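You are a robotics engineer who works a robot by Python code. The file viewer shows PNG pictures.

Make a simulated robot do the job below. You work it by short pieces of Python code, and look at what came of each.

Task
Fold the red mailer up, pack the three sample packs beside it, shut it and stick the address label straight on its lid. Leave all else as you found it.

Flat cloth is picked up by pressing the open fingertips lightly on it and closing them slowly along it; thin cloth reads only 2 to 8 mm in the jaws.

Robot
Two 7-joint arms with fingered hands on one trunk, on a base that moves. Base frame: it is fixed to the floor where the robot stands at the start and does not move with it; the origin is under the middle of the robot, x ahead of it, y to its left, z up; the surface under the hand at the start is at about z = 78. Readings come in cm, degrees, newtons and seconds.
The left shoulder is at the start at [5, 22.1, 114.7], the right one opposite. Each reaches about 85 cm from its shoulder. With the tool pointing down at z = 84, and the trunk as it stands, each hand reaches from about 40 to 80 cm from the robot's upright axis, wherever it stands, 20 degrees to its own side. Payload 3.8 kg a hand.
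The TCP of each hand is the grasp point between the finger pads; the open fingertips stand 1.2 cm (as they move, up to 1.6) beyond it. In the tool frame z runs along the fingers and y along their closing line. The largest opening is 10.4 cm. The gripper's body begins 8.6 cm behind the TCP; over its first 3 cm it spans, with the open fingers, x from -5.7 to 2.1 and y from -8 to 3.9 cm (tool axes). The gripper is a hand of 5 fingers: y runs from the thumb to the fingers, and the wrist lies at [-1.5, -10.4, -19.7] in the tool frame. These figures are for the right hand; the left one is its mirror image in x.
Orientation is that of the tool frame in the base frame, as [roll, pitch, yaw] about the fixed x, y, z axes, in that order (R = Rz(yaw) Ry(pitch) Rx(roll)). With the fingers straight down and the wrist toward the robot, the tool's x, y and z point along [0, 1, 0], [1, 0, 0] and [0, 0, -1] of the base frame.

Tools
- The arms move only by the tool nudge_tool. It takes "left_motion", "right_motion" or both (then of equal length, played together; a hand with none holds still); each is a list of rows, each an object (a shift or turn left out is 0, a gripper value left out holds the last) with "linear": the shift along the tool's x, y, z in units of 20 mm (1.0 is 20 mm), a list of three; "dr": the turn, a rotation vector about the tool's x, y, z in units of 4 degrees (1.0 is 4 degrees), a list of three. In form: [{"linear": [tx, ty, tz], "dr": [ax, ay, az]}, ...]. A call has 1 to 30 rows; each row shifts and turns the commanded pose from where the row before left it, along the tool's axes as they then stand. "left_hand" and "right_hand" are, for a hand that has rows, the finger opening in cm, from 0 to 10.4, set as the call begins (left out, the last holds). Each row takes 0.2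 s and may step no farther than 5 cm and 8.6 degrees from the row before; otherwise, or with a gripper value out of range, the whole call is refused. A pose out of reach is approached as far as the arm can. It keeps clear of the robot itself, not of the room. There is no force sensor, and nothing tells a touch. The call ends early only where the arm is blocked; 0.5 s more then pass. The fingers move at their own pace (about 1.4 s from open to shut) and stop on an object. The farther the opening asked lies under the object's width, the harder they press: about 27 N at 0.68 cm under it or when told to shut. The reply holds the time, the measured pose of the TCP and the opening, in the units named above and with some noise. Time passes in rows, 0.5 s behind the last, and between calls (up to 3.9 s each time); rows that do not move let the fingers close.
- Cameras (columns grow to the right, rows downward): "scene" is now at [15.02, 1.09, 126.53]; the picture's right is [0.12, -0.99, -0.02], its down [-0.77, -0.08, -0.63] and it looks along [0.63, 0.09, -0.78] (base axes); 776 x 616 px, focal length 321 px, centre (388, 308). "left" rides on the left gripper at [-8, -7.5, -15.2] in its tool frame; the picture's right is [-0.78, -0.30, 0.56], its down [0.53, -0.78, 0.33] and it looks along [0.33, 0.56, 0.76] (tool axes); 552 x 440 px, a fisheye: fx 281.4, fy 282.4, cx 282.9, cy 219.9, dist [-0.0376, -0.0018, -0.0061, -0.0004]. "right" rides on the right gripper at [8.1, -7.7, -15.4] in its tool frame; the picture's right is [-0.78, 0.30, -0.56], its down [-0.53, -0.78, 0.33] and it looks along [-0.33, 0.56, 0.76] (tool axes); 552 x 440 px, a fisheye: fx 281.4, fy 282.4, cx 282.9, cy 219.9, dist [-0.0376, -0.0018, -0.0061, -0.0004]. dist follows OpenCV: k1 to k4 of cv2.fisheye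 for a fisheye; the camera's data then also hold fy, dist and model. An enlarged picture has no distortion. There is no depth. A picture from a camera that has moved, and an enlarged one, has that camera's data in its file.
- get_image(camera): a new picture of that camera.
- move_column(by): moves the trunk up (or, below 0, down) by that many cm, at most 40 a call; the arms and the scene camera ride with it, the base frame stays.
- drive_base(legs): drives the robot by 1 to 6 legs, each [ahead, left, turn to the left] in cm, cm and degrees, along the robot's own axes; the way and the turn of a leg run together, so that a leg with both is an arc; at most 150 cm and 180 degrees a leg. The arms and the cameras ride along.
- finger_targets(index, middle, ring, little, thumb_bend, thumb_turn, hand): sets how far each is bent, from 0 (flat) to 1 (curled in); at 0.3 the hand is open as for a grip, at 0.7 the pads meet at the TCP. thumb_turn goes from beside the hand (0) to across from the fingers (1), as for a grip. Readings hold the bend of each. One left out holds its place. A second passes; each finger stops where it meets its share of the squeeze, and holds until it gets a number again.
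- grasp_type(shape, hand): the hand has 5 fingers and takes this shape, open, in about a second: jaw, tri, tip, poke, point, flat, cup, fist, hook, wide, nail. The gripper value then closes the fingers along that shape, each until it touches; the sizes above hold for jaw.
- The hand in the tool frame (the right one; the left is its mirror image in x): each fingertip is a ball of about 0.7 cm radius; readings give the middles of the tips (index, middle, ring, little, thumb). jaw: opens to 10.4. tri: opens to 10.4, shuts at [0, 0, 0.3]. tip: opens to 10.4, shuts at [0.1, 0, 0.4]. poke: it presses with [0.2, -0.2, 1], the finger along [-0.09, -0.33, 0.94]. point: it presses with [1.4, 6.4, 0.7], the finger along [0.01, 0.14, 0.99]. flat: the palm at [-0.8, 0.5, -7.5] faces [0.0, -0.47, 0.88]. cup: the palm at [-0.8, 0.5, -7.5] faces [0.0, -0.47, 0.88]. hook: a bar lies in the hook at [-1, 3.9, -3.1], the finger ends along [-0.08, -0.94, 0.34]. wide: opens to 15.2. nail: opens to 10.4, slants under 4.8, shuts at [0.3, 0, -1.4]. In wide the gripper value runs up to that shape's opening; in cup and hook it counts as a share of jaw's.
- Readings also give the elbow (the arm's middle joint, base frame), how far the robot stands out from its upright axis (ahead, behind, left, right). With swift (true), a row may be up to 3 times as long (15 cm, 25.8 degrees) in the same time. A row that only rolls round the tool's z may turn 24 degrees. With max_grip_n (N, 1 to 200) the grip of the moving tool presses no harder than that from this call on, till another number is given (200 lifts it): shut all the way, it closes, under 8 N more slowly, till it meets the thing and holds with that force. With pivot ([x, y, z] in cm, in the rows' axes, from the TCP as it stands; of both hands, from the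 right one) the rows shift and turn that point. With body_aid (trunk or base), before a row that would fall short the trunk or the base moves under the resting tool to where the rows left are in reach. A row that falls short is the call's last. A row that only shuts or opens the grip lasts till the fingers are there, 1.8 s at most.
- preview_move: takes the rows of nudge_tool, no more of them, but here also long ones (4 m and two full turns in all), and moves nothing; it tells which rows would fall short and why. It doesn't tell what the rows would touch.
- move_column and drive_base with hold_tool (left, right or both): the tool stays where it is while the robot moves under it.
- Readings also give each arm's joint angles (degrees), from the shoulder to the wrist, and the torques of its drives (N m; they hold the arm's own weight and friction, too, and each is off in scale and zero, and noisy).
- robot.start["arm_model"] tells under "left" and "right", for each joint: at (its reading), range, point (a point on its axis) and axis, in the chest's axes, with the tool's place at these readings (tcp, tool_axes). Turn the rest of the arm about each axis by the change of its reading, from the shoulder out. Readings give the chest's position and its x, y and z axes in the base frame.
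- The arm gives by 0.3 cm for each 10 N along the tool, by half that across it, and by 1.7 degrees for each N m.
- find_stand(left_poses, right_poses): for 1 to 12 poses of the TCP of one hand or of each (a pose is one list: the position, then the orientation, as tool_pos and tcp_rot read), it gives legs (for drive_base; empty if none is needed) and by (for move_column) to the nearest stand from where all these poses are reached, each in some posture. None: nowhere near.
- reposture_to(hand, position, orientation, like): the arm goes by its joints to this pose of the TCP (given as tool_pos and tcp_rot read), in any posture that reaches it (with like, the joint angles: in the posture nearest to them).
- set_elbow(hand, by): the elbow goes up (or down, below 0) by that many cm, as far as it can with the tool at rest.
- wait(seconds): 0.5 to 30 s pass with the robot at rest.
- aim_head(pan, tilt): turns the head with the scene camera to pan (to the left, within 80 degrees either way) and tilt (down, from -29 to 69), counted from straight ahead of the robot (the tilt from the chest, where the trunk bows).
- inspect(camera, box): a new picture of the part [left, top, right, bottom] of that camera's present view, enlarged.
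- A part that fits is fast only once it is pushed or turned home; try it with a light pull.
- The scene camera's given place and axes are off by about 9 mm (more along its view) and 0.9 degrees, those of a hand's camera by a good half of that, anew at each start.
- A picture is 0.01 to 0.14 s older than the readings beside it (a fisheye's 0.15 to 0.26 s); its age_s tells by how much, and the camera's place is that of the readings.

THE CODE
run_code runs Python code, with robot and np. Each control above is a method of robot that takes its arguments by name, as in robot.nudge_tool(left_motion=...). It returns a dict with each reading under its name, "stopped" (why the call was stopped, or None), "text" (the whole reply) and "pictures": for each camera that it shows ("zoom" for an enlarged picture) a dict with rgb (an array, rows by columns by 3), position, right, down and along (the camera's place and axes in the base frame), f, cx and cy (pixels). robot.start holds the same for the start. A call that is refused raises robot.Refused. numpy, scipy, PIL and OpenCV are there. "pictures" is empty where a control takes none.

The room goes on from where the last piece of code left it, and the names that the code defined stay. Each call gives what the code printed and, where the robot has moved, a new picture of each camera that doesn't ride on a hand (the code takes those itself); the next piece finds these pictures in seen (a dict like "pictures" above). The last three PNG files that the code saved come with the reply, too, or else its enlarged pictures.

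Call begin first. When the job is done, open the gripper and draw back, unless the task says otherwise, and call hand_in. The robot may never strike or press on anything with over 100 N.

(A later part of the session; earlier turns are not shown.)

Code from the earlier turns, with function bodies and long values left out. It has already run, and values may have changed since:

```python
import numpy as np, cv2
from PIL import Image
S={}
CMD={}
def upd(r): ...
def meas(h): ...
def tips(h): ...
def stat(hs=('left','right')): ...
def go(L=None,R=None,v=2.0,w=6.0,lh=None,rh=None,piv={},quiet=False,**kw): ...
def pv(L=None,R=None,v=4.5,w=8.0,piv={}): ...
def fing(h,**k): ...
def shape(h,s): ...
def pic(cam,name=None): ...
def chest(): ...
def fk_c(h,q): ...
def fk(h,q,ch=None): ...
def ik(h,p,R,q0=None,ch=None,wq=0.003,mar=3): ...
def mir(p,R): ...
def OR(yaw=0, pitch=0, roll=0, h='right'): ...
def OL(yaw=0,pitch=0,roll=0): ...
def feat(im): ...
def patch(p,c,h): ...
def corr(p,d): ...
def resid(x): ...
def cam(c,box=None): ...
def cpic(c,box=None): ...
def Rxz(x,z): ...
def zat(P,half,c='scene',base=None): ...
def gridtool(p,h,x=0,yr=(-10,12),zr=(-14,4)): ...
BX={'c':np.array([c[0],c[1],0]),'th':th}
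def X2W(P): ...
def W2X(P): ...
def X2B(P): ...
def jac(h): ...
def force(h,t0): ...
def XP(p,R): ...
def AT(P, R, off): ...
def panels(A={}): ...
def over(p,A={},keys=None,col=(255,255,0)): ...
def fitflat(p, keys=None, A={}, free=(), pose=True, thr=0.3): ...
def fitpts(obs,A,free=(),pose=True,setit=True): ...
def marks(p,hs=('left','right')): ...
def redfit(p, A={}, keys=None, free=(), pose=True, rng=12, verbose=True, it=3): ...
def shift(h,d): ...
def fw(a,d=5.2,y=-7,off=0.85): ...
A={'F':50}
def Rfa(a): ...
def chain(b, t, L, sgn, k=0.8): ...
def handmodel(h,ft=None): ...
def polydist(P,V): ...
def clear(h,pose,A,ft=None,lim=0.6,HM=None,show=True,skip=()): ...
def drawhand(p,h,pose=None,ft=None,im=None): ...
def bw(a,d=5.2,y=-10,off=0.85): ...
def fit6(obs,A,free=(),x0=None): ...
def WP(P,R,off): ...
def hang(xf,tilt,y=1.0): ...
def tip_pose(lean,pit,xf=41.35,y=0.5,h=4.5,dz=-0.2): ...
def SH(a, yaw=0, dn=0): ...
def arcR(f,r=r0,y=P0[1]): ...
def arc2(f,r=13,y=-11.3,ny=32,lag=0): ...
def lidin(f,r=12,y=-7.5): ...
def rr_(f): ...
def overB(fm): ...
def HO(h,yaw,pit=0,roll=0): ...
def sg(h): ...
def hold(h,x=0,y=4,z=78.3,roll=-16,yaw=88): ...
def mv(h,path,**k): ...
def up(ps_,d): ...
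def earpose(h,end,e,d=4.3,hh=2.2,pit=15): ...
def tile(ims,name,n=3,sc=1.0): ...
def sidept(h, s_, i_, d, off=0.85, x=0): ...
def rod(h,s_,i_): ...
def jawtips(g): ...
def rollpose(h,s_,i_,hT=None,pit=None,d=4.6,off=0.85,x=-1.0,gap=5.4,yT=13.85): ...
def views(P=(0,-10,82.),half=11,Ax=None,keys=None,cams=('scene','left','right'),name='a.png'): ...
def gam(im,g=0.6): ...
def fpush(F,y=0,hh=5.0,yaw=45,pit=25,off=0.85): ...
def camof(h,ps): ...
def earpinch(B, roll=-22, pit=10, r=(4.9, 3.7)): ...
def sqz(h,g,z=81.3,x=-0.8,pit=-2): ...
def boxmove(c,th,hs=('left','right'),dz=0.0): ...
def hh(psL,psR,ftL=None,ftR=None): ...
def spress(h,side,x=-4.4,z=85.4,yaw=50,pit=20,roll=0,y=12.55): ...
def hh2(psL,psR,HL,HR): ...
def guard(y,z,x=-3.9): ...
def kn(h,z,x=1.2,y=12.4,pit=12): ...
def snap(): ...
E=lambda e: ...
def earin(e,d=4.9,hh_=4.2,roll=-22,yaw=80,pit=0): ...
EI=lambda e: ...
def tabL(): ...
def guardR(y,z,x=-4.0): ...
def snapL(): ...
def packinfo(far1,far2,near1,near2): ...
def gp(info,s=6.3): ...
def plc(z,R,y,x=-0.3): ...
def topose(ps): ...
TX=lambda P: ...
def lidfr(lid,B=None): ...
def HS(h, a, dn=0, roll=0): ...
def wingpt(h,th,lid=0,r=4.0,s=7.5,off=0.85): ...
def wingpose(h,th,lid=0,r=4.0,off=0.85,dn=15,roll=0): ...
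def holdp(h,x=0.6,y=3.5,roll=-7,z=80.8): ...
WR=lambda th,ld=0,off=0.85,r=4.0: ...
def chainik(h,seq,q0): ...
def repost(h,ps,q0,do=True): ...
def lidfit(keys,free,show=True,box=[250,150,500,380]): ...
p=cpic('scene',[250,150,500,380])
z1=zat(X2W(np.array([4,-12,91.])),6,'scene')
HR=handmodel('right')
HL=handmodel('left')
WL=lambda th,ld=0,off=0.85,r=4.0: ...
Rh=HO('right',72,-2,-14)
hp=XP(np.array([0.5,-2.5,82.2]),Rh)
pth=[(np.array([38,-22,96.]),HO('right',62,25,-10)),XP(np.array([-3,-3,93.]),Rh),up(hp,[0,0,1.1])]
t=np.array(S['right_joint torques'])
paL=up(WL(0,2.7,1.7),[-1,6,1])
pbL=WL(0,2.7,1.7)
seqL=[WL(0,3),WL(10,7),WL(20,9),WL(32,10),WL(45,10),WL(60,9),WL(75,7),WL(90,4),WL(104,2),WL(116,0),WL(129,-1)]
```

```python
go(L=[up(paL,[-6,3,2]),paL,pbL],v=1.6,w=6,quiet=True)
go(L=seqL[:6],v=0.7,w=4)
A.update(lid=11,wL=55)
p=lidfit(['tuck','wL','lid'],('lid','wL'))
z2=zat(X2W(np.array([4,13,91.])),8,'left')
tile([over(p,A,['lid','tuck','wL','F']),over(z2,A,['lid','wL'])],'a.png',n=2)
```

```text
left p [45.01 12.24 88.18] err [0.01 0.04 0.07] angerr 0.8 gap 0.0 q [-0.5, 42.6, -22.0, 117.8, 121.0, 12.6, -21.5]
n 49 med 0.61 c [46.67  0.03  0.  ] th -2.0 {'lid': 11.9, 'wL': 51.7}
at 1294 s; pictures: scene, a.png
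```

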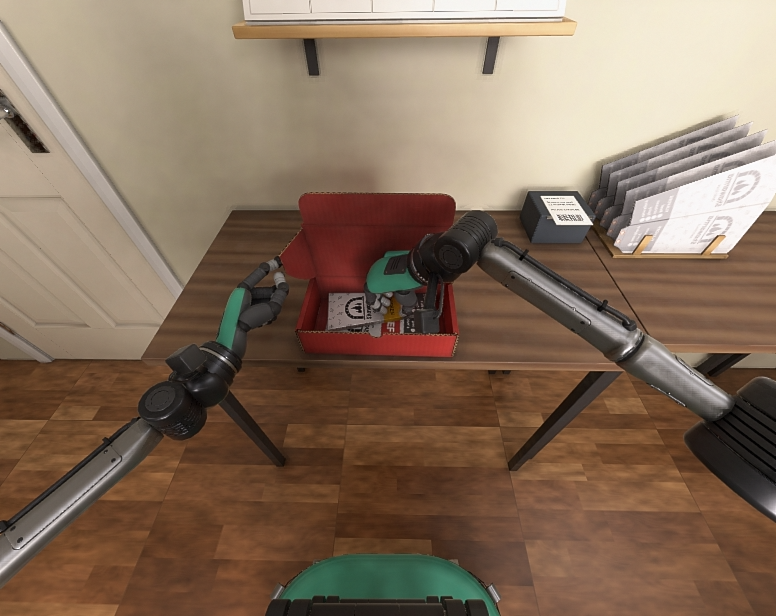

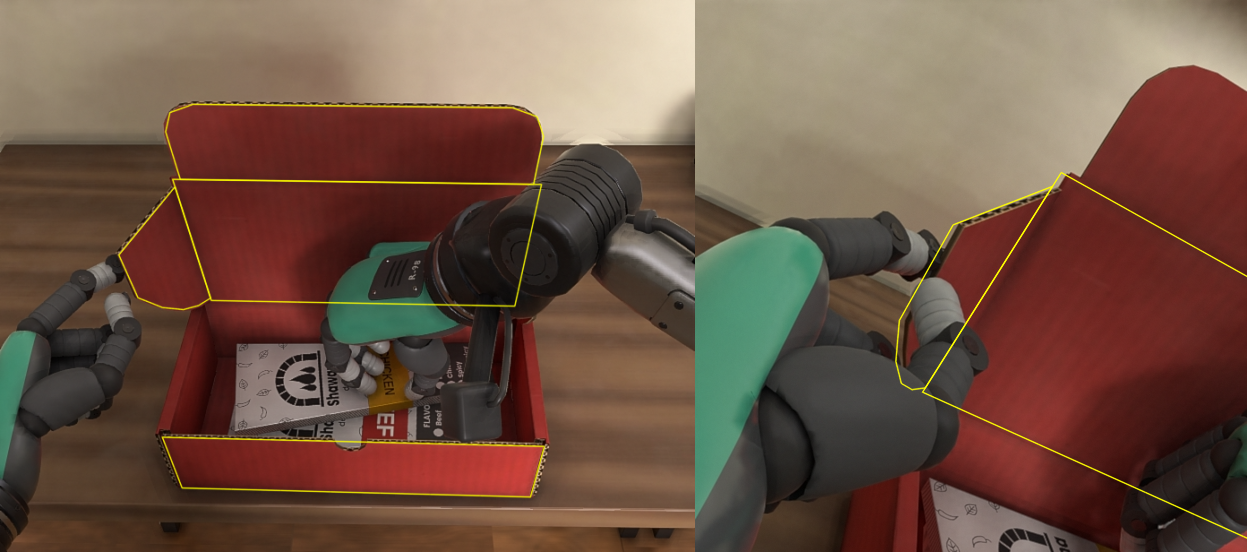

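```python
go(L=seqL[6:]+[seqL[-1]],v=0.6,w=4,quiet=True)
A.update(lid=1,wL=127); z0=over(zat(X2W(np.array([4,11,91.])),6,'scene'),A,['lid','wL'])
go(L=[WL(108,1),WL(88,2),WL(70,2,off=1.3)],v=0.8,w=5,quiet=True)
A.update(wL=86,lid=3)
p=cpic('scene',[250,150,500,380]); redfit(p,A,['tuck'],free=('lid',),pose=False,rng=20)
z1=zat(X2W(np.array([4,12,91.])),6,'scene')
tile([z0,over(z1,A,['lid','wL'])],'a.png',n=2)
```

```text
n 20 med 0.31 c [46.67  0.03  0.  ] th -2.0 {'lid': 4.3}
at 1300 s; pictures: scene, a.png
```

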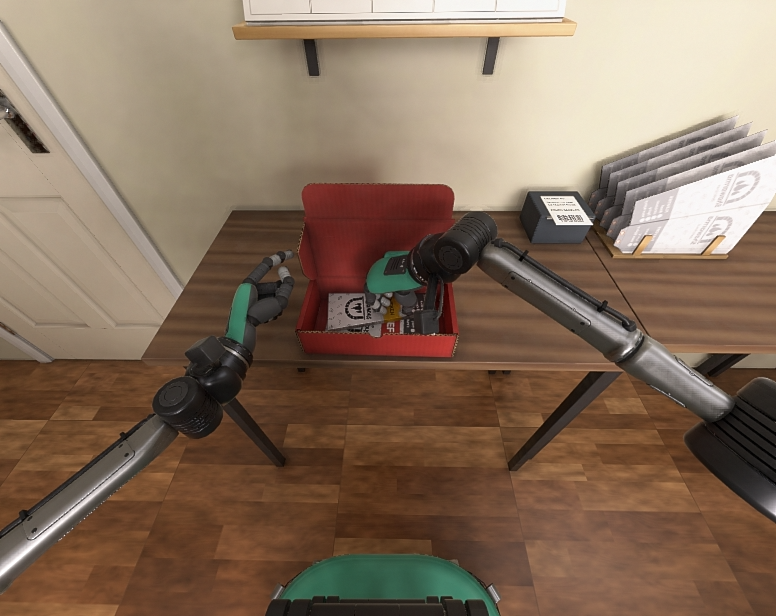

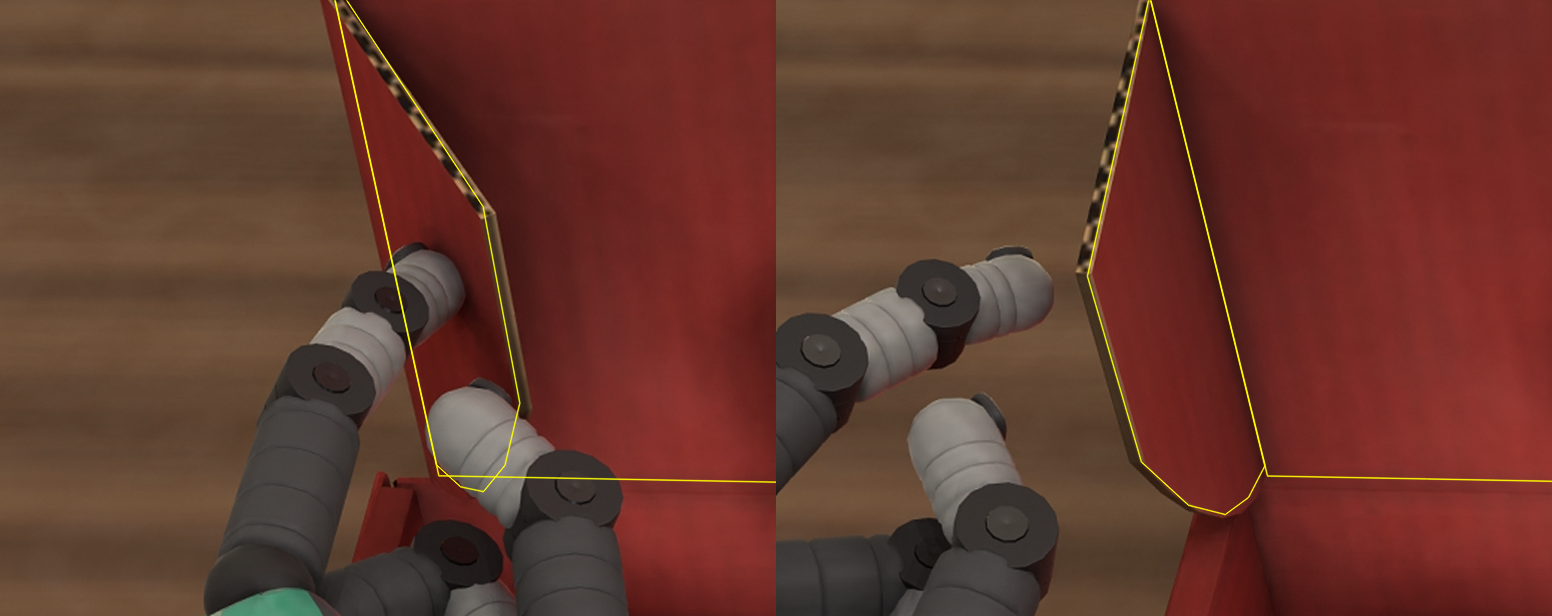

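```python
A.update(wL=85)
go(L=[up(CMD['left'],[-2,12,1])],v=2,quiet=True)
shape('left','wide'); upd(robot.wait(seconds=1.8)); print(S['left_finger_gap'],S['left_fingertips']); ftW=np.array(S['left_fingertips'])
HLw=handmodel('left')
go(L=CMD['left'],lh=13.2,quiet=True); upd(robot.wait(seconds=1.0)); print(S['left_finger_gap'],S['left_fingertips']); HL=handmodel('left'); ftC=np.array(S['left_fingertips'])
pr=meas('left'); z=zat(pr[0]+pr[1]@[0,0,-4],9,'scene'); Image.fromarray(drawhand(z,'left')).save('a.png')
go(L=CMD['left'],lh=15.2,quiet=True)
for dn in (15,25,35):
  for y in (10.0,10.8):
    ps=XP(np.array([0.05,y,82.3]),HS('left',90,dn)); q,e,_=ik('left',*ps)
    print(dn,y,np.round(q),round(e,2),'open',clear('left',ps,A,lim=0.8,HM=HLw,show=False),'\n      shut',clear('left',ps,A,lim=0.5,HM=HL,show=False))
```

```text
15.18 [[-0.68, 8.19, -1.5], [1.13, 8.27, -1.26], [2.72, 8.31, -1.58], [4.64, 7.65, -3.83], [-0.05, -8.42, -1.5]]
13.03 [[-0.63, 7.34, -0.61], [1.12, 7.31, -0.34], [2.74, 7.43, -0.96], [4.37, 6.95, -2.99], [0.02, -7.32, -0.63]]
15 10.0 [ 19.  36. -23.  90. 112. -36.   1.] 0.0 open {'B': ('index2', 0.4), 'eBL': ('index2', 0.4), 'sL': ('index2', 0.4), 'table': ('little3', 0.2)} 
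      shut {'F': ('thumb3', -0.2), 'eFL': ('thumb2', -0.1), 'B': ('index2', -0.6), 'eBL': ('index2', -0.6), 'lid': ('index2', 0.0), 'wL': ('index2', 0.2), 'sL': ('index2', -0.8), 'iL': ('index2', -0.1), 'table': ('little3', 0.2)}
15 10.8 [ 19.  37. -22.  89. 113. -37.   0.] 0.0 open {'B': ('index3', 0.6), 'eBL': ('index3', 0.6), 'sL': ('index2', 0.7), 'table': ('little3', 0.2)} 
      shut {'F': ('thumb3', -0.2), 'eFL': ('thumb3', -0.0), 'B': ('index2', -0.4), 'eBL': ('index2', -0.4), 'lid': ('index3', 0.3), 'sL': ('index2', -0.5), 'iL': ('index2', 0.2), 'table': ('little3', 0.2)}
25 10.0 [ 22.  41. -26.  95.  96. -34.  15.] 0.0 open {'B': ('index2', 0.2), 'eBL': ('index2', 0.3), 'lid': ('index2', 0.6), 'wL': ('index2', 0.7), 'sL': ('index2', 0.3)} 
      shut {'F': ('thumb3', -0.2), 'eFL': ('thumb2', -0.2), 'B': ('index2', -0.9), 'eBL': ('index2', -0.6), 'lid': ('index2', -0.4), 'wL': ('index2', -0.2), 'sL': ('index2', -0.5), 'iL': ('index2', -0.3)}
25 10.8 [ 21.  41. -26.  95.  98. -35.  13.] 0.0 open {'B': ('index2', 0.6), 'eBL': ('index2', 0.6), 'sL': ('index2', 0.6)} 
      shut {'F': ('thumb3', -0.2), 'eFL': ('thumb3', -0.1), 'B': ('index2', -0.5), 'eBL': ('index2', -0.5), 'lid': ('index2', 0.0), 'wL': ('index2', 0.2), 'sL': ('index2', -0.5), 'iL': ('index2', 0.1)}
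35 10.0 [ 22.  39. -23. 100.  75. -41.  28.] 0.0 open {'B': ('index2', 0.4), 'eBL': ('index2', 0.5), 'lid': ('index2', 0.4), 'wL': ('index2', 0.4), 'sL': ('index2', 0.5)} 
      shut {'F': ('thumb2', -0.3), 'eFL': ('thumb2', -0.2), 'B': ('index2', -0.7), 'eBL': ('index2', -0.1), 'lid': ('index2', -0.7), 'wL': ('index2', -0.6), 'sL': ('thumb2', -0.2), 'iL': ('index2', -0.1)}
35 10.8 [ 22.  40. -23. 100.  77. -40.  26.] 0.0 open {'B': ('index2', 0.5), 'eBL': ('index2', 0.6), 'lid': ('index3', 0.7), 'wL': ('index3', 0.7), 'sL': ('index2', 0.6)} 
      shut {'F': ('thumb3', -0.2), 'eFL': ('thumb3', -0.1), 'B': ('index2', -0.7), 'eBL': ('index2', -0.5), 'lid': ('index2', -0.3), 'wL': ('index2', -0.1), 'sL': ('index2', -0.4), 'iL': ('index2', -0.1)}
at 1309 s; pictures: scene, a.png
```

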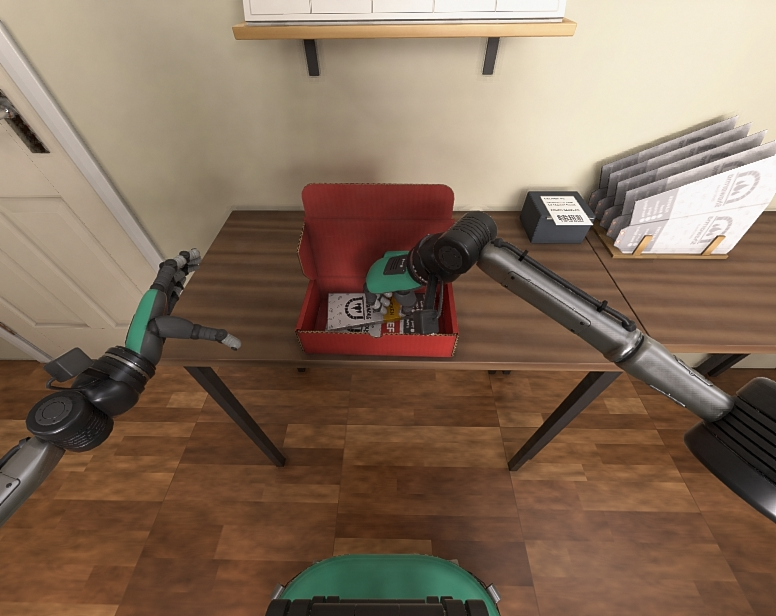

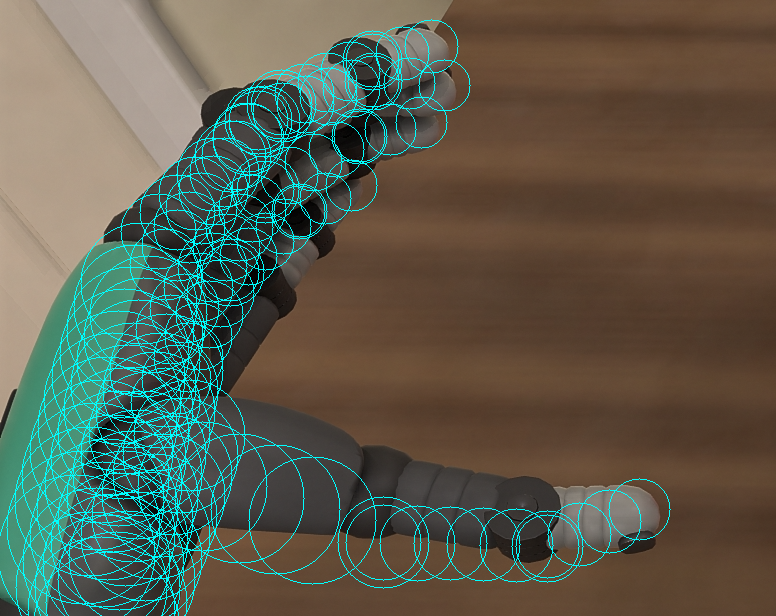

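```python
upd(robot.wait(seconds=0.7))
cp=XP(np.array([0.05,10.7,81.9]),HS('left',90,24))
print(clear('left',cp,A,lim=0.8,HM=HLw,show=False),hh2(cp,meas('right'),HLw,HR))
go(L=[up(cp,[0,12,4]),up(cp,[0,5,1]),cp],v=1.2,w=5)
go(L=[cp]*3,lh=11.5,max_grip_n=16,quiet=True); upd(robot.wait(seconds=0.8)); print(S['left_finger_gap'],np.round(W2X(tips('left')),1).tolist())
z1=zat(X2W(np.array([0,12,82.])),9,'scene'); z2=zat(X2W(np.array([0,12,82.])),9,'left')
tile([z1['rgb'],z2['rgb']],'a.png',n=2)
```

```text
{'B': ('index2', 0.6), 'eBL': ('index2', 0.6), 'sL': ('index2', 0.5), 'table': ('little3', 0.6)} ('index3', 'middle1', 10.49)
left p [47.05 10.96 82.17] err [-0.05  0.24  0.27] angerr 0.5 gap 15.17 q [26.2, 47.4, -34.8, 94.0, 110.2, -28.9, 7.5]
13.61 [[7.5, 11.6, 83.2], [7.2, 11.9, 81.5], [7.2, 12.7, 80.1], [6.6, 15.1, 79.3], [-7.8, 11.8, 82.5]]
at 1316 s; pictures: scene, a.png
```

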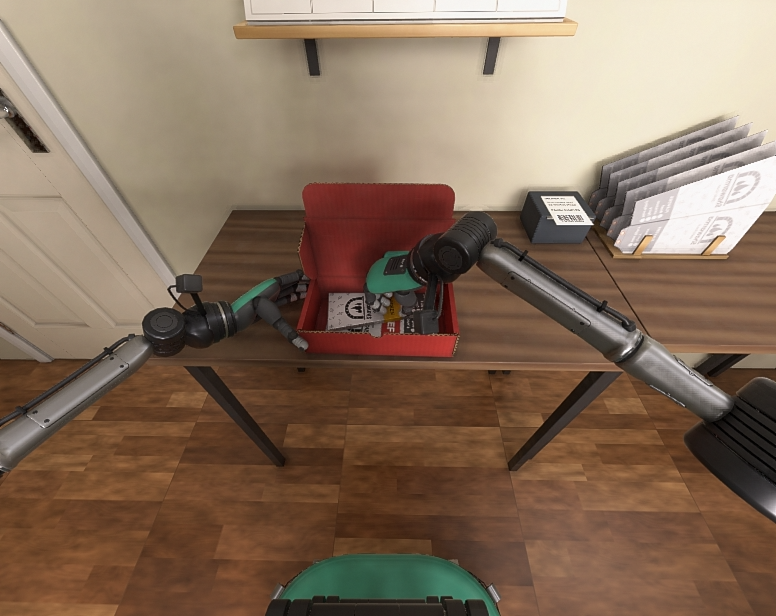

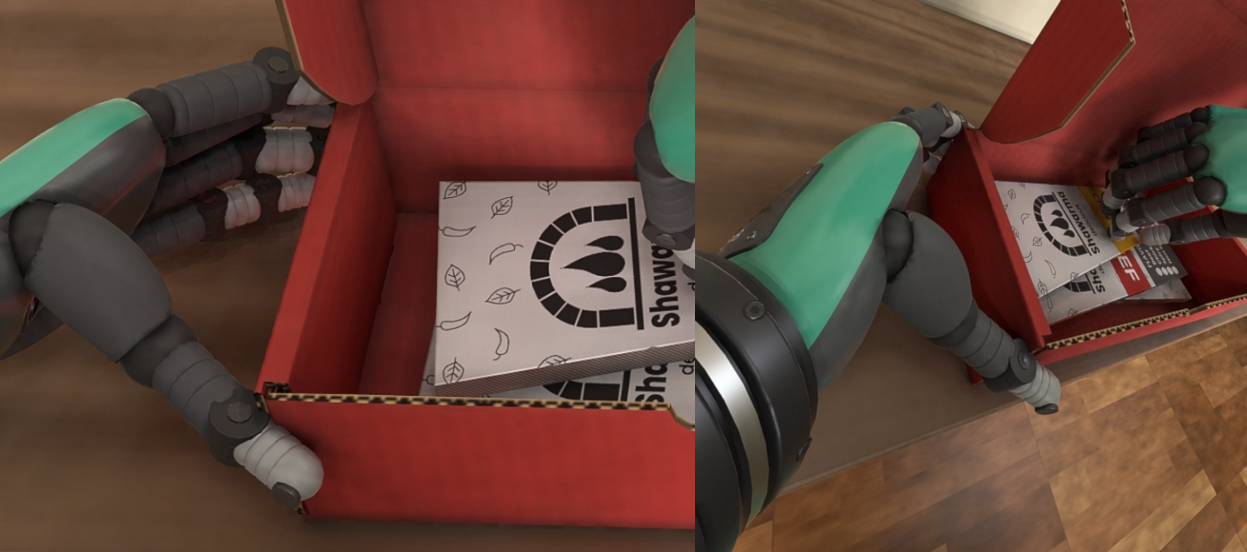

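```python
tl0=np.array(S['left_joint torques'])
go(L=up(cp,[0,-0.2,-0.45]),v=0.3,quiet=True); print(np.round(force('left',tl0),1))
go(R=[up(CMD['right'],[0,0,2]),XP(np.array([-4,-3,93.]),Rh),XP(np.array([-7,-5,103.]),HO('right',20,10,0))],v=1.5,w=6,quiet=True)
print(S['left_finger_gap'],np.round(W2X(tips('left')),1).tolist())
p=cpic('scene',[250,150,500,380]); redfit(p,A,['lid','tuck','F','wL'],free=('F','B','lid'),pose=True)
Image.fromarray(over(p,A,['lid','tuck','F','wL','wR','sR'])).save('a.png')
HL=handmodel('left')
go(R=CMD['right'],rh=2.6,max_grip_n=200,quiet=True); upd(robot.wait(seconds=0.6)); HR=handmodel('right')
def tuckfr(lid,tk):
    o,u,n=lidfr(lid); t=np.radians(tk); return o+u*12.55,u*np.cos(t)+n*np.sin(t),n*np.cos(t)-u*np.sin(t)
def tuckgrip(lid,tk,lag=0,r=3.9,y=1.0,roll=12):
    o,u,n=tuckfr(lid,tk); a=A['B']-90+lid+tk-lag
    return AT(o+u*r+[0,y,0],HO('right',0,a,roll),[0,0,0.35])
TG=[(A['lid'],0,0),(12,4,-6),(14,15,-5),(14,30,0),(14,50,4),(14,70,8),(14,86,12)]
for l,t,lag in TG:
    ps=tuckgrip(l,t,lag); q,e,_=ik('right',*ps); print(l,t,np.round(W2X(ps[0]),1),np.round(q),round(e,2),clear('right',ps,dict(A,lid=l,tuck=t),lim=0.8,HM=HR,show=False),hh2(meas('left'),ps,HL,HR))
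pv(R=[up(tuckgrip(*TG[0]),[0,0,4])]+[tuckgrip(*k) for k in TG])
```

```text
[-1.3  2.5  4.2]
12.57 [[7.5, 10.8, 82.3], [7.3, 11.1, 80.7], [7.4, 12.3, 79.4], [6.4, 14.4, 78.5], [-6.7, 11.1, 81.6]]
n 81 med 0.36 c [47.14  0.42  0.  ] th -0.2 {'F': 88.2, 'B': 93.0, 'lid': -2.6}
-2.6 0 [  6.    0.9 101.1] [ 72.  12. -45.  91.  33. -94.  53.] 0.0 {} ('index2', 'index3', 19.01)
12 4 [  1.5   0.9 100.5] [ 60.  21. -54. 117.   6. -89.  67.] 0.0 {} ('camera', 'camera', 18.3)
14 15 [ 0.2  0.9 99.9] [ 56.  23. -61. 122. -11. -86.  74.] 0.0 {} ('camera', 'camera', 16.3)
14 30 [-0.7  1.  99.2] [ 54.  26. -68. 123. -27. -85.  82.] 0.0 {'tuck': ('ring3', 0.8)} ('camera', 'camera', 14.72)
14 50 [-1.5  1.  98. ] [ 57.  27. -83. 118. -48. -88.  96.] 0.0 {'tuck': ('ring3', 0.7)} ('camera', 'camera', 12.58)
14 70 [-1.8  1.  96.6] [ 63.  23. -97. 107. -62. -99. 110.] 0.0 {'tuck': ('ring3', 0.6)} ('camera', 'camera', 11.26)
14 86 [-1.7  1.  95.5] [  64.   17. -103.   94.  -71. -106.  117.] 0.01 {'tuck': ('ring3', 0.6)} ('thumb2', 'camera', 8.99)
every row is in reach
at 1322 s; pictures: scene, a.png
```

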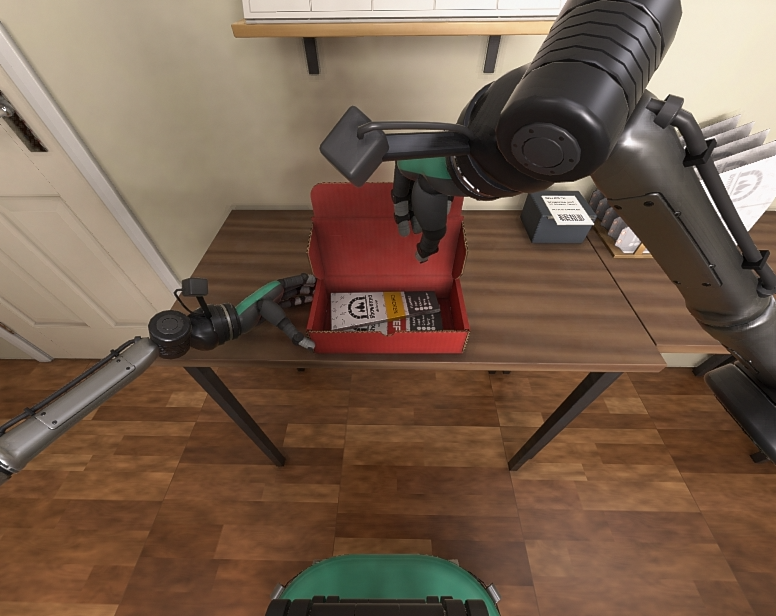

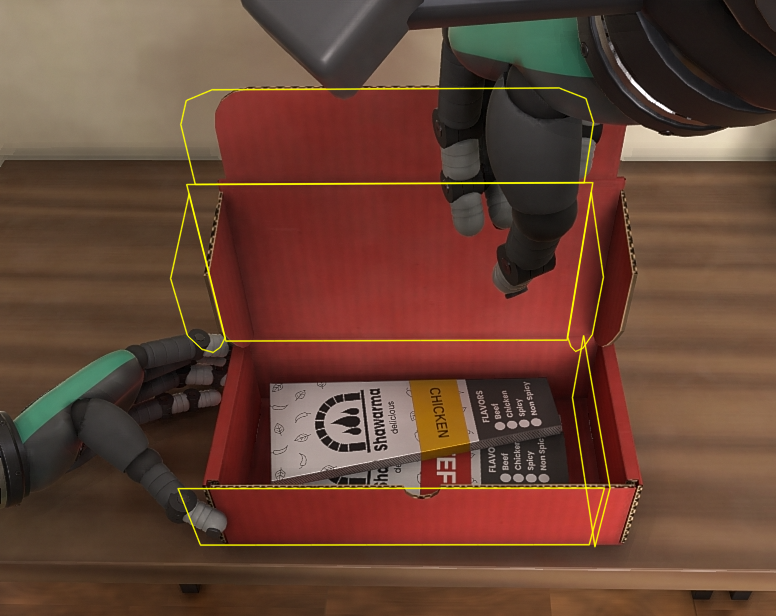

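```python
go(L=[CMD['left']]*2,lh=15.2,max_grip_n=200,quiet=True); upd(robot.wait(seconds=0.6))
go(L=[up(cp,[0,4,1]),up(cp,[-3,15,10])],R=[up(CMD['right'],[0,-5,0]),(np.array([38,-24,101.]),HO('right',35,15,0))],v=1.6,quiet=True)
shape('left','jaw'); go(L=CMD['left'],lh=2.0,quiet=True); upd(robot.wait(seconds=1.5)); HL=handmodel('left')
BX['c']=np.array([47.0,-1.5,0.]); BX['th']=-0.2; A.update(B=87.2,lid=4.3,F=88.3)
p=cpic('scene',[250,150,500,380]); redfit(p,A,['lid','tuck','F','wL','wR'],free=('F','lid'),pose=True)
Image.fromarray(over(p,A,['lid','tuck','F','wL','wR','sR','sL','B'])).save('a.png')
TG[0]=(A['lid'],0,0)
TG_=[(tuckgrip(l,t,lag,y=-4),dict(A,lid=l,tuck=t)) for l,t,lag in TG]
res=[]
for yaw in (60,75,90):
  for pit in (15,25,35):
    for roll in (-25,-12):
      for P in ([-0.3,3.0],[0.3,-0.5],[-1.5,6]):
        ps=AT(np.array([*P,81.9]),HO('left',yaw,pit,roll),np.array(S['left_fingertips'][4]))
        m=9;w=None
        for q,Ax in (TG_[0],TG_[4],TG_[6]):
            c=clear('left',ps,Ax,lim=4,HM=HL,show=False,skip=('base',)); c.pop('table',None); d=hh2(ps,q,HL,HR); c['hand']=(d[0]+d[1],d[2])
            k=min(c,key=lambda k:c[k][1])
            if c[k][1]<m: m=c[k][1]; w=(k,c[k])
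        res.append((m,yaw,pit,roll,P,w))
res.sort(key=lambda t:-t[0])
for r_ in res[:8]: print(r_)
```

```text
n 132 med 0.32 c [47.16 -1.41  0.  ] th -0.2 {'F': 88.0, 'lid': 4.9}
(1.37, 75, 25, -25, [-0.3, 3.0], ('hand', ('cameracamera', 1.37)))
(1.3, 75, 15, -25, [-1.5, 6], ('F', ('thumb1', 1.3)))
(1.0, 75, 35, -25, [-0.3, 3.0], ('wL', ('palm', 1.0)))
(0.92, 75, 35, -25, [0.3, -0.5], ('hand', ('middle1thumb2', 0.92)))
(0.9, 75, 25, -25, [-1.5, 6], ('F', ('thumb1', 0.9)))
(0.6, 60, 25, -12, [-1.5, 6], ('wL', ('palm', 0.6)))
(0.6, 90, 15, -25, [-1.5, 6], ('wL', ('palm', 0.6)))
(0.5, 60, 35, -25, [-0.3, 3.0], ('F', ('thumb1', 0.5)))
at 1333 s; pictures: scene, a.png
```

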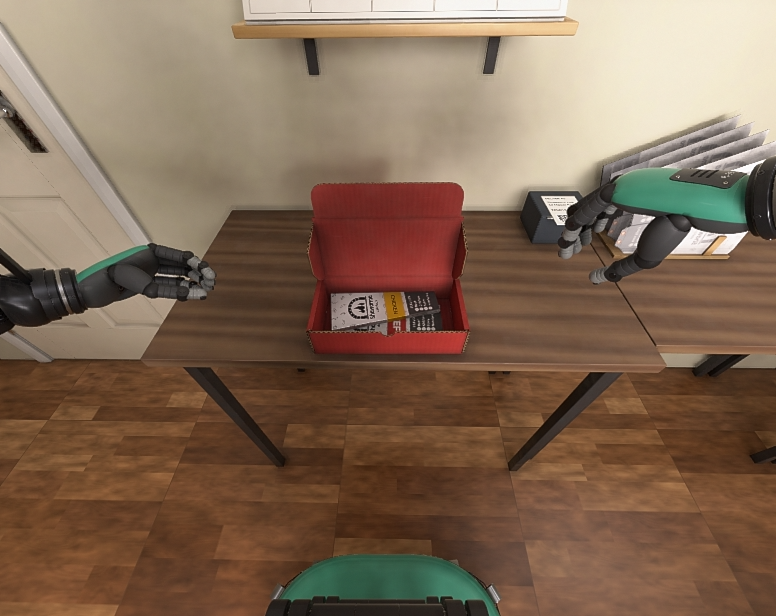

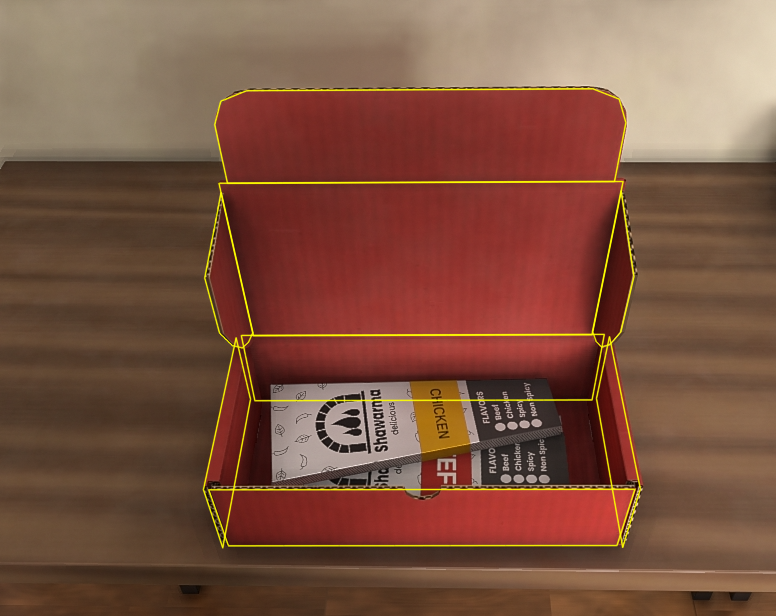

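```python
hp=AT(np.array([-1.3,6.0,81.9]),HO('left',75,15,-25),np.array(S['left_fingertips'][4]))
TP=[tuckgrip(l,t,lag,y=-5.5) for l,t,lag in TG]
print([hh2(hp,q,HL,HR) for q in TP])
pth=[(np.array([39,22,94.]),HO('left',75,30,-25)),up(hp,[-2,1,8]),up(hp,[0,0,1.2])]
for q in pth: print(clear('left',q,A,lim=1.2,HM=HL,show=False))
go(L=pth,v=1.6,w=6,quiet=True); t=np.array(S['left_joint torques'])
go(L=up(hp,[0,-0.0,-1.3]),v=0.5,quiet=True); print(np.round(force('left',t),1),np.round(W2X(tips('left')),1).tolist())
go(R=[up(TP[0],[-4,-6,6]),up(TP[0],[0,0,4.0])],v=2,w=6)
o,u,n=tuckfr(A['lid'],0); Pt=X2W(o+u*5.8+[0,-5.5,0])
z1=zat(Pt,6,'scene'); z2=zat(Pt,7,'right'); z3=zat(Pt,7,'left')
tile([over(z,A,['tuck']) for z in (z1,z2,z3)],'a.png',n=3)
```

```text
[('ring1', 'thumb3', 12.23), ('ring1', 'thumb3', 10.8), ('ring1', 'thumb3', 9.97), ('middle1', 'thumb2', 9.23), ('middle1', 'thumb2', 7.63), ('camera', 'camera', 4.99), ('camera', 'camera', 3.14)]
{}
{}
{}
[ 3.  -2.5 10.9] [[-1.4, 2.7, 82.1], [0.1, 3.0, 82.9], [1.2, 3.3, 83.9], [2.2, 3.7, 85.7], [-1.1, 5.8, 82.1]]
right p [ 53.2   -6.82 105.3 ] err [-0.1   0.17  0.18] angerr 0.3 gap 2.42 q [75.6, 24.7, -42.5, 96.6, 43.2, -93.9, 49.9]
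at 1346 s; pictures: scene, a.png
```

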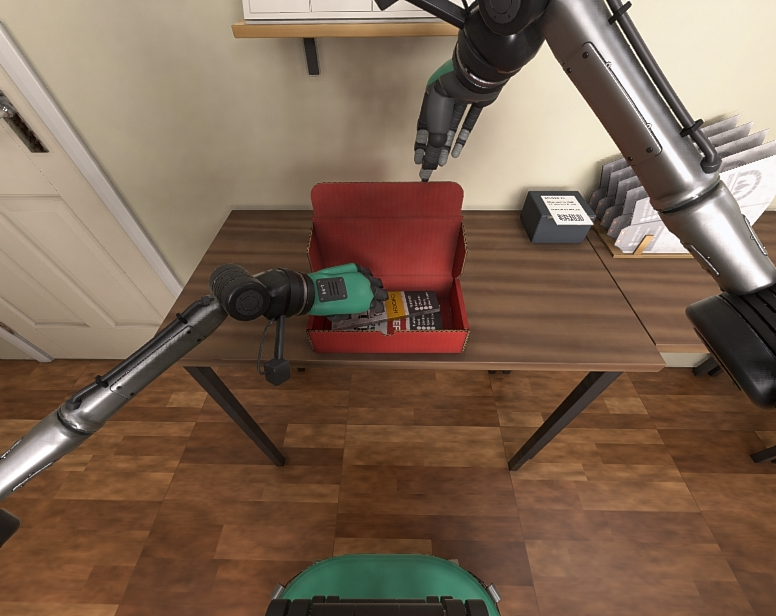

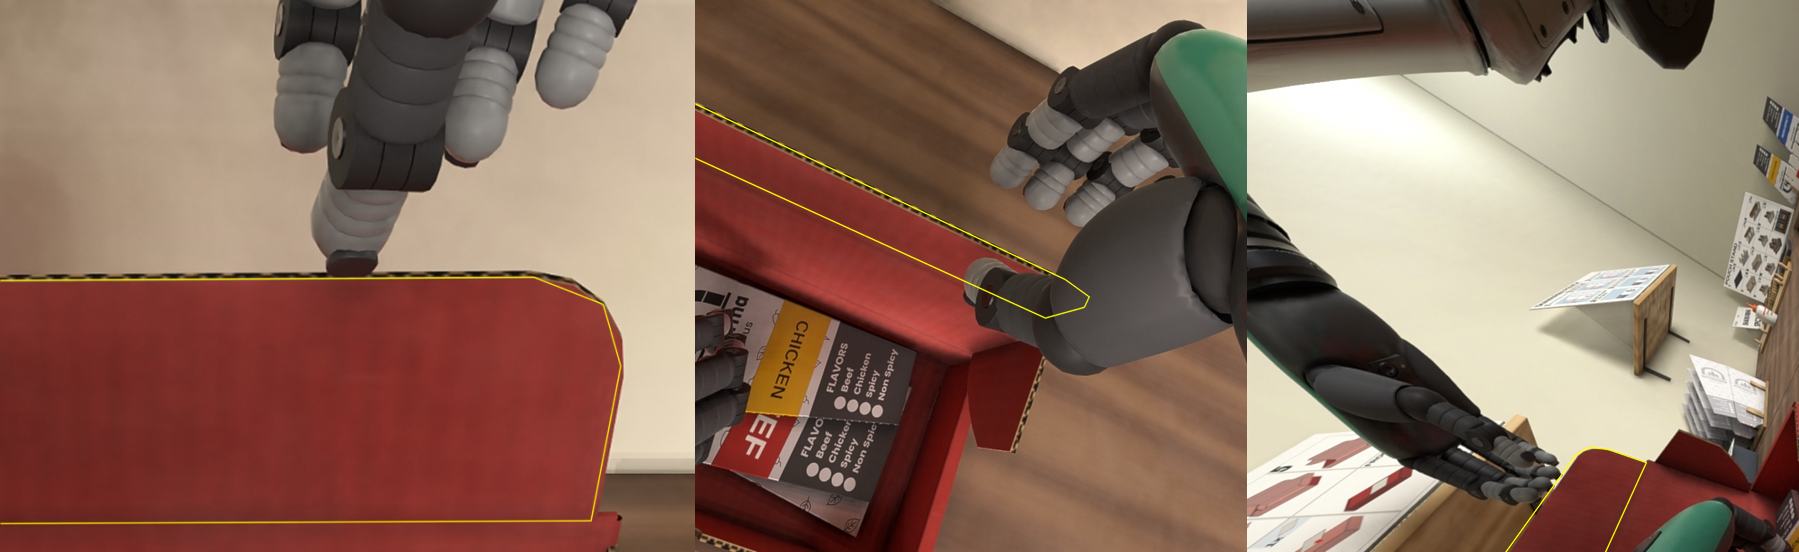

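```python
go(L=up(hp,[0,0.2,-2.0]),v=0.5,quiet=True); print(np.round(force('left',t),1),np.round(W2X(tips('left')),1).tolist())
go(R=[TP[0]],v=1,quiet=True); tr0=np.array(S['right_joint torques'])
go(R=[TP[0]]*3,rh=0.0,max_grip_n=22,quiet=True); upd(robot.wait(seconds=0.6)); print(S['right_finger_gap'],np.round(W2X(tips('right')),1).tolist())
for k,ps in zip(TG[1:5],TP[1:5]):
    go(R=ps,v=0.5,w=3,quiet=True); print(k,np.round(meas('right')[0]-CMD['right'][0],2),S['right_finger_gap'])
A.update(lid=14,tuck=50)
z1=zat(X2W(np.array([2,0,94.])),14,'scene'); z3=zat(X2W(np.array([2,-6,95.])),8,'left')
tile([over(z,A,['tuck','lid','wL','wR']) for z in (z1,z3)],'a.png',n=2)
```

```text
[ 11.1 -11.8  18. ] [[-1.4, 2.5, 82.1], [0.1, 2.8, 83.0], [1.2, 3.1, 84.0], [2.2, 3.5, 85.8], [-1.2, 5.6, 81.9]]
0.01 [[6.4, -4.7, 100.8], [6.6, -6.5, 100.6], [6.5, -8.1, 100.4], [6.4, -9.9, 101.3], [5.3, -5.4, 100.7]]
(12, 4, -6) [-0.11 -0.08  0.05] 0.01
(14, 15, -5) [-0.09  0.02  0.15] 0.01
(14, 30, 0) [-0.39 -0.03  0.3 ] 0.01
(14, 50, 4) [-0.27  0.04  0.49] 0.01
at 1357 s; pictures: scene, a.png
```

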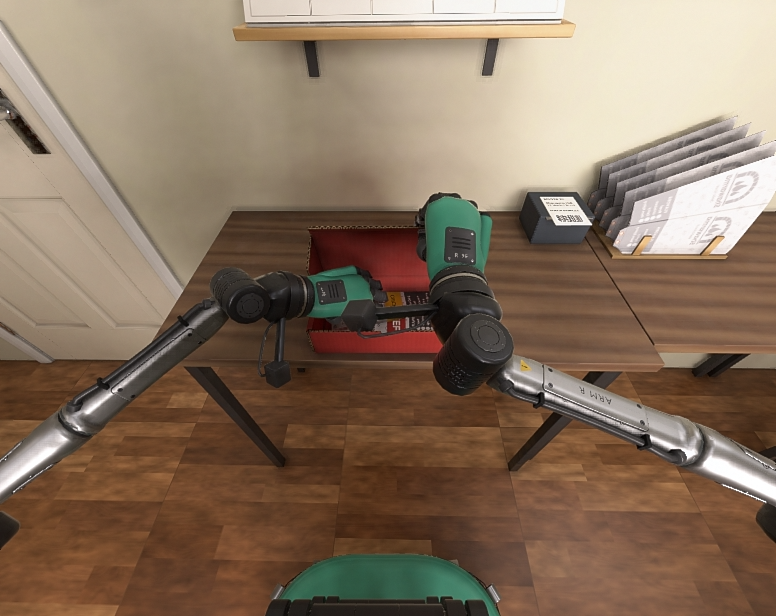

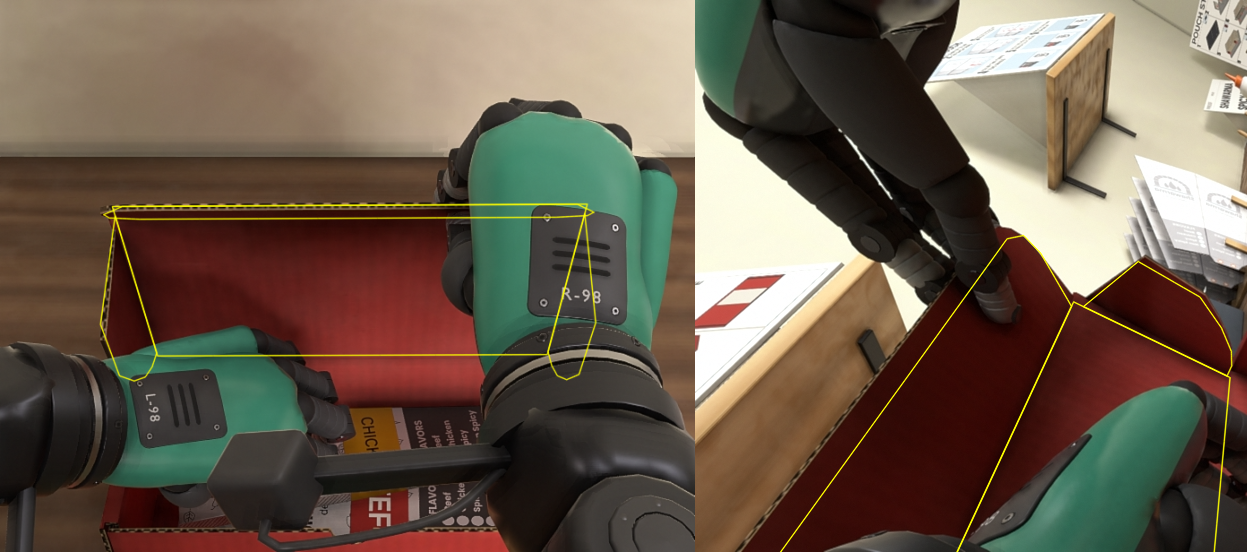

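```python
for k,ps in zip(TG[5:],TP[5:]):
    go(R=ps,v=0.5,w=3,quiet=True); print(k,np.round(meas('right')[0]-CMD['right'][0],2),S['right_finger_gap'])
A.update(lid=15,tuck=82)
z1=zat(X2W(np.array([2,0,94.])),14,'scene'); z3=zat(X2W(np.array([2,-6,95.])),8,'left'); ims=[over(z,A,['tuck','lid','wL','wR']) for z in (z1,z3)]
pe=tuckgrip(9,48,0,y=-5.5)
go(R=[tuckgrip(12,68,6,y=-5.5),pe],v=0.6,w=4,quiet=True)
go(R=[pe]*2,rh=3.0,max_grip_n=200,quiet=True); upd(robot.wait(seconds=0.6))
go(R=[(pe[0]-pe[1][:,2]*5,pe[1]),(np.array([37,-22,103.]),HO('right',25,35,0))],v=1.5,quiet=True)
A.update(lid=8,tuck=47)
p=cpic('scene',[250,150,500,380]); redfit(p,A,['lid','tuck','wR'],free=('lid','tuck'),pose=False)
z3=zat(X2W(np.array([2,-6,95.])),8,'left'); ims+=[over(p,A,['tuck','lid','wL','wR']),over(z3,A,['tuck','lid','wR'])]
tile(ims,'a.png',n=2)
```

```text
(14, 70, 8) [-0.25  0.17  0.21] 0.01
(14, 86, 12) [-0.14  0.11  0.39] 0.01
Traceback (most recent call last):
  File "code220", line 8, in <module>
    go(R=[(pe[0]-pe[1][:,2]*5,pe[1]),(np.array([37,-22,103.]),HO('right',25,35,0))],v=1.5,quiet=True)
    ~~^^^^^^^^^^^^^^^^^^^^^^^^^^^^^^^^^^^^^^^^^^^^^^^^^^^^^^^^^^^^^^^^^^^^^^^^^^^^^^^^^^^^^^^^^^^^^^^
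RuntimeError: preview: right hand would fall short: row 4, 5, 6, 7 (row 4: joint 4 at its end (1 is at the shoulder); short by 2.7 cm and 6.0 degrees; the last pose is in reach with the trunk moved by 5.0 cm; with body_aid the robot looks for a place from which the rows are in reach)
right fingertips at the last pose, as now bent (base frame): [[34.9, 8.9, 103.9], [35.1, 7.2, 103.9], [35.3, 5.5, 104.2], [34.8, 4.0, 105.3], [31.3, 7.8, 101.4]]
at 1364 s; pictures: scene, 2123_zoom.png, 2125_zoom.png
```

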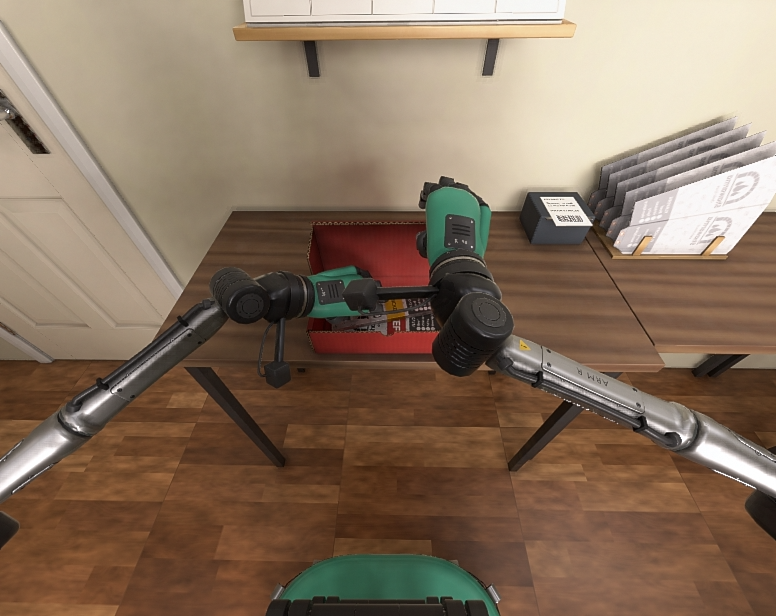

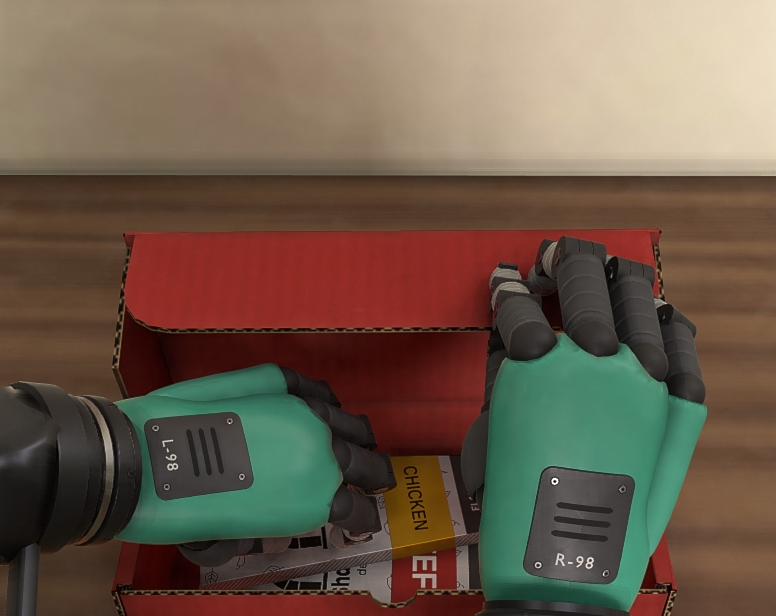

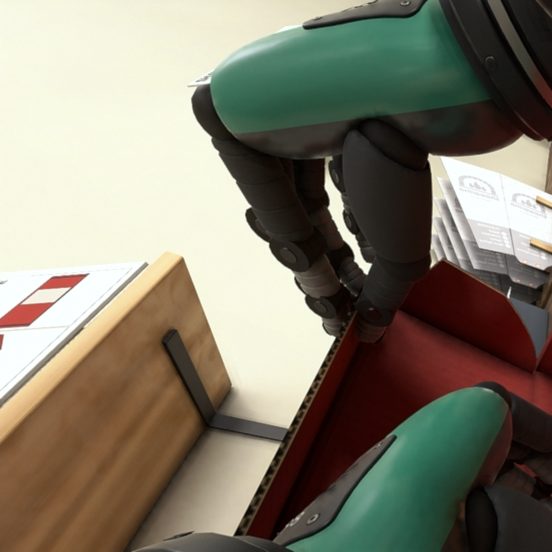

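```python
go(R=[(pe[0]-pe[1][:,2]*4.3,pe[1]),(np.array([45,-14,107.]),HO('right',20,25,5)),(np.array([47,-27,104.]),HO('right',40,15,0))],v=1.5,quiet=True)
A.update(lid=8,tuck=45)
p=cpic('scene',[250,150,500,380]); redfit(p,A,['lid','tuck','wR'],free=('lid','tuck'),pose=False)
z3=zat(X2W(np.array([2,-6,95.])),8,'left'); z2=zat(X2W(np.array([2,-6,94.])),10,'right')
tile([over(p,A,['tuck','lid','wL','wR','F']),over(z3,A,['tuck','lid','wR']),over(z2,A,['tuck','lid','wR'])],'a.png',n=3)
```

```text
n 106 med 0.31 c [47.16 -1.4   0.  ] th -0.2 {'lid': 11.3, 'tuck': 45.4}
at 1369 s; pictures: scene, a.png
```

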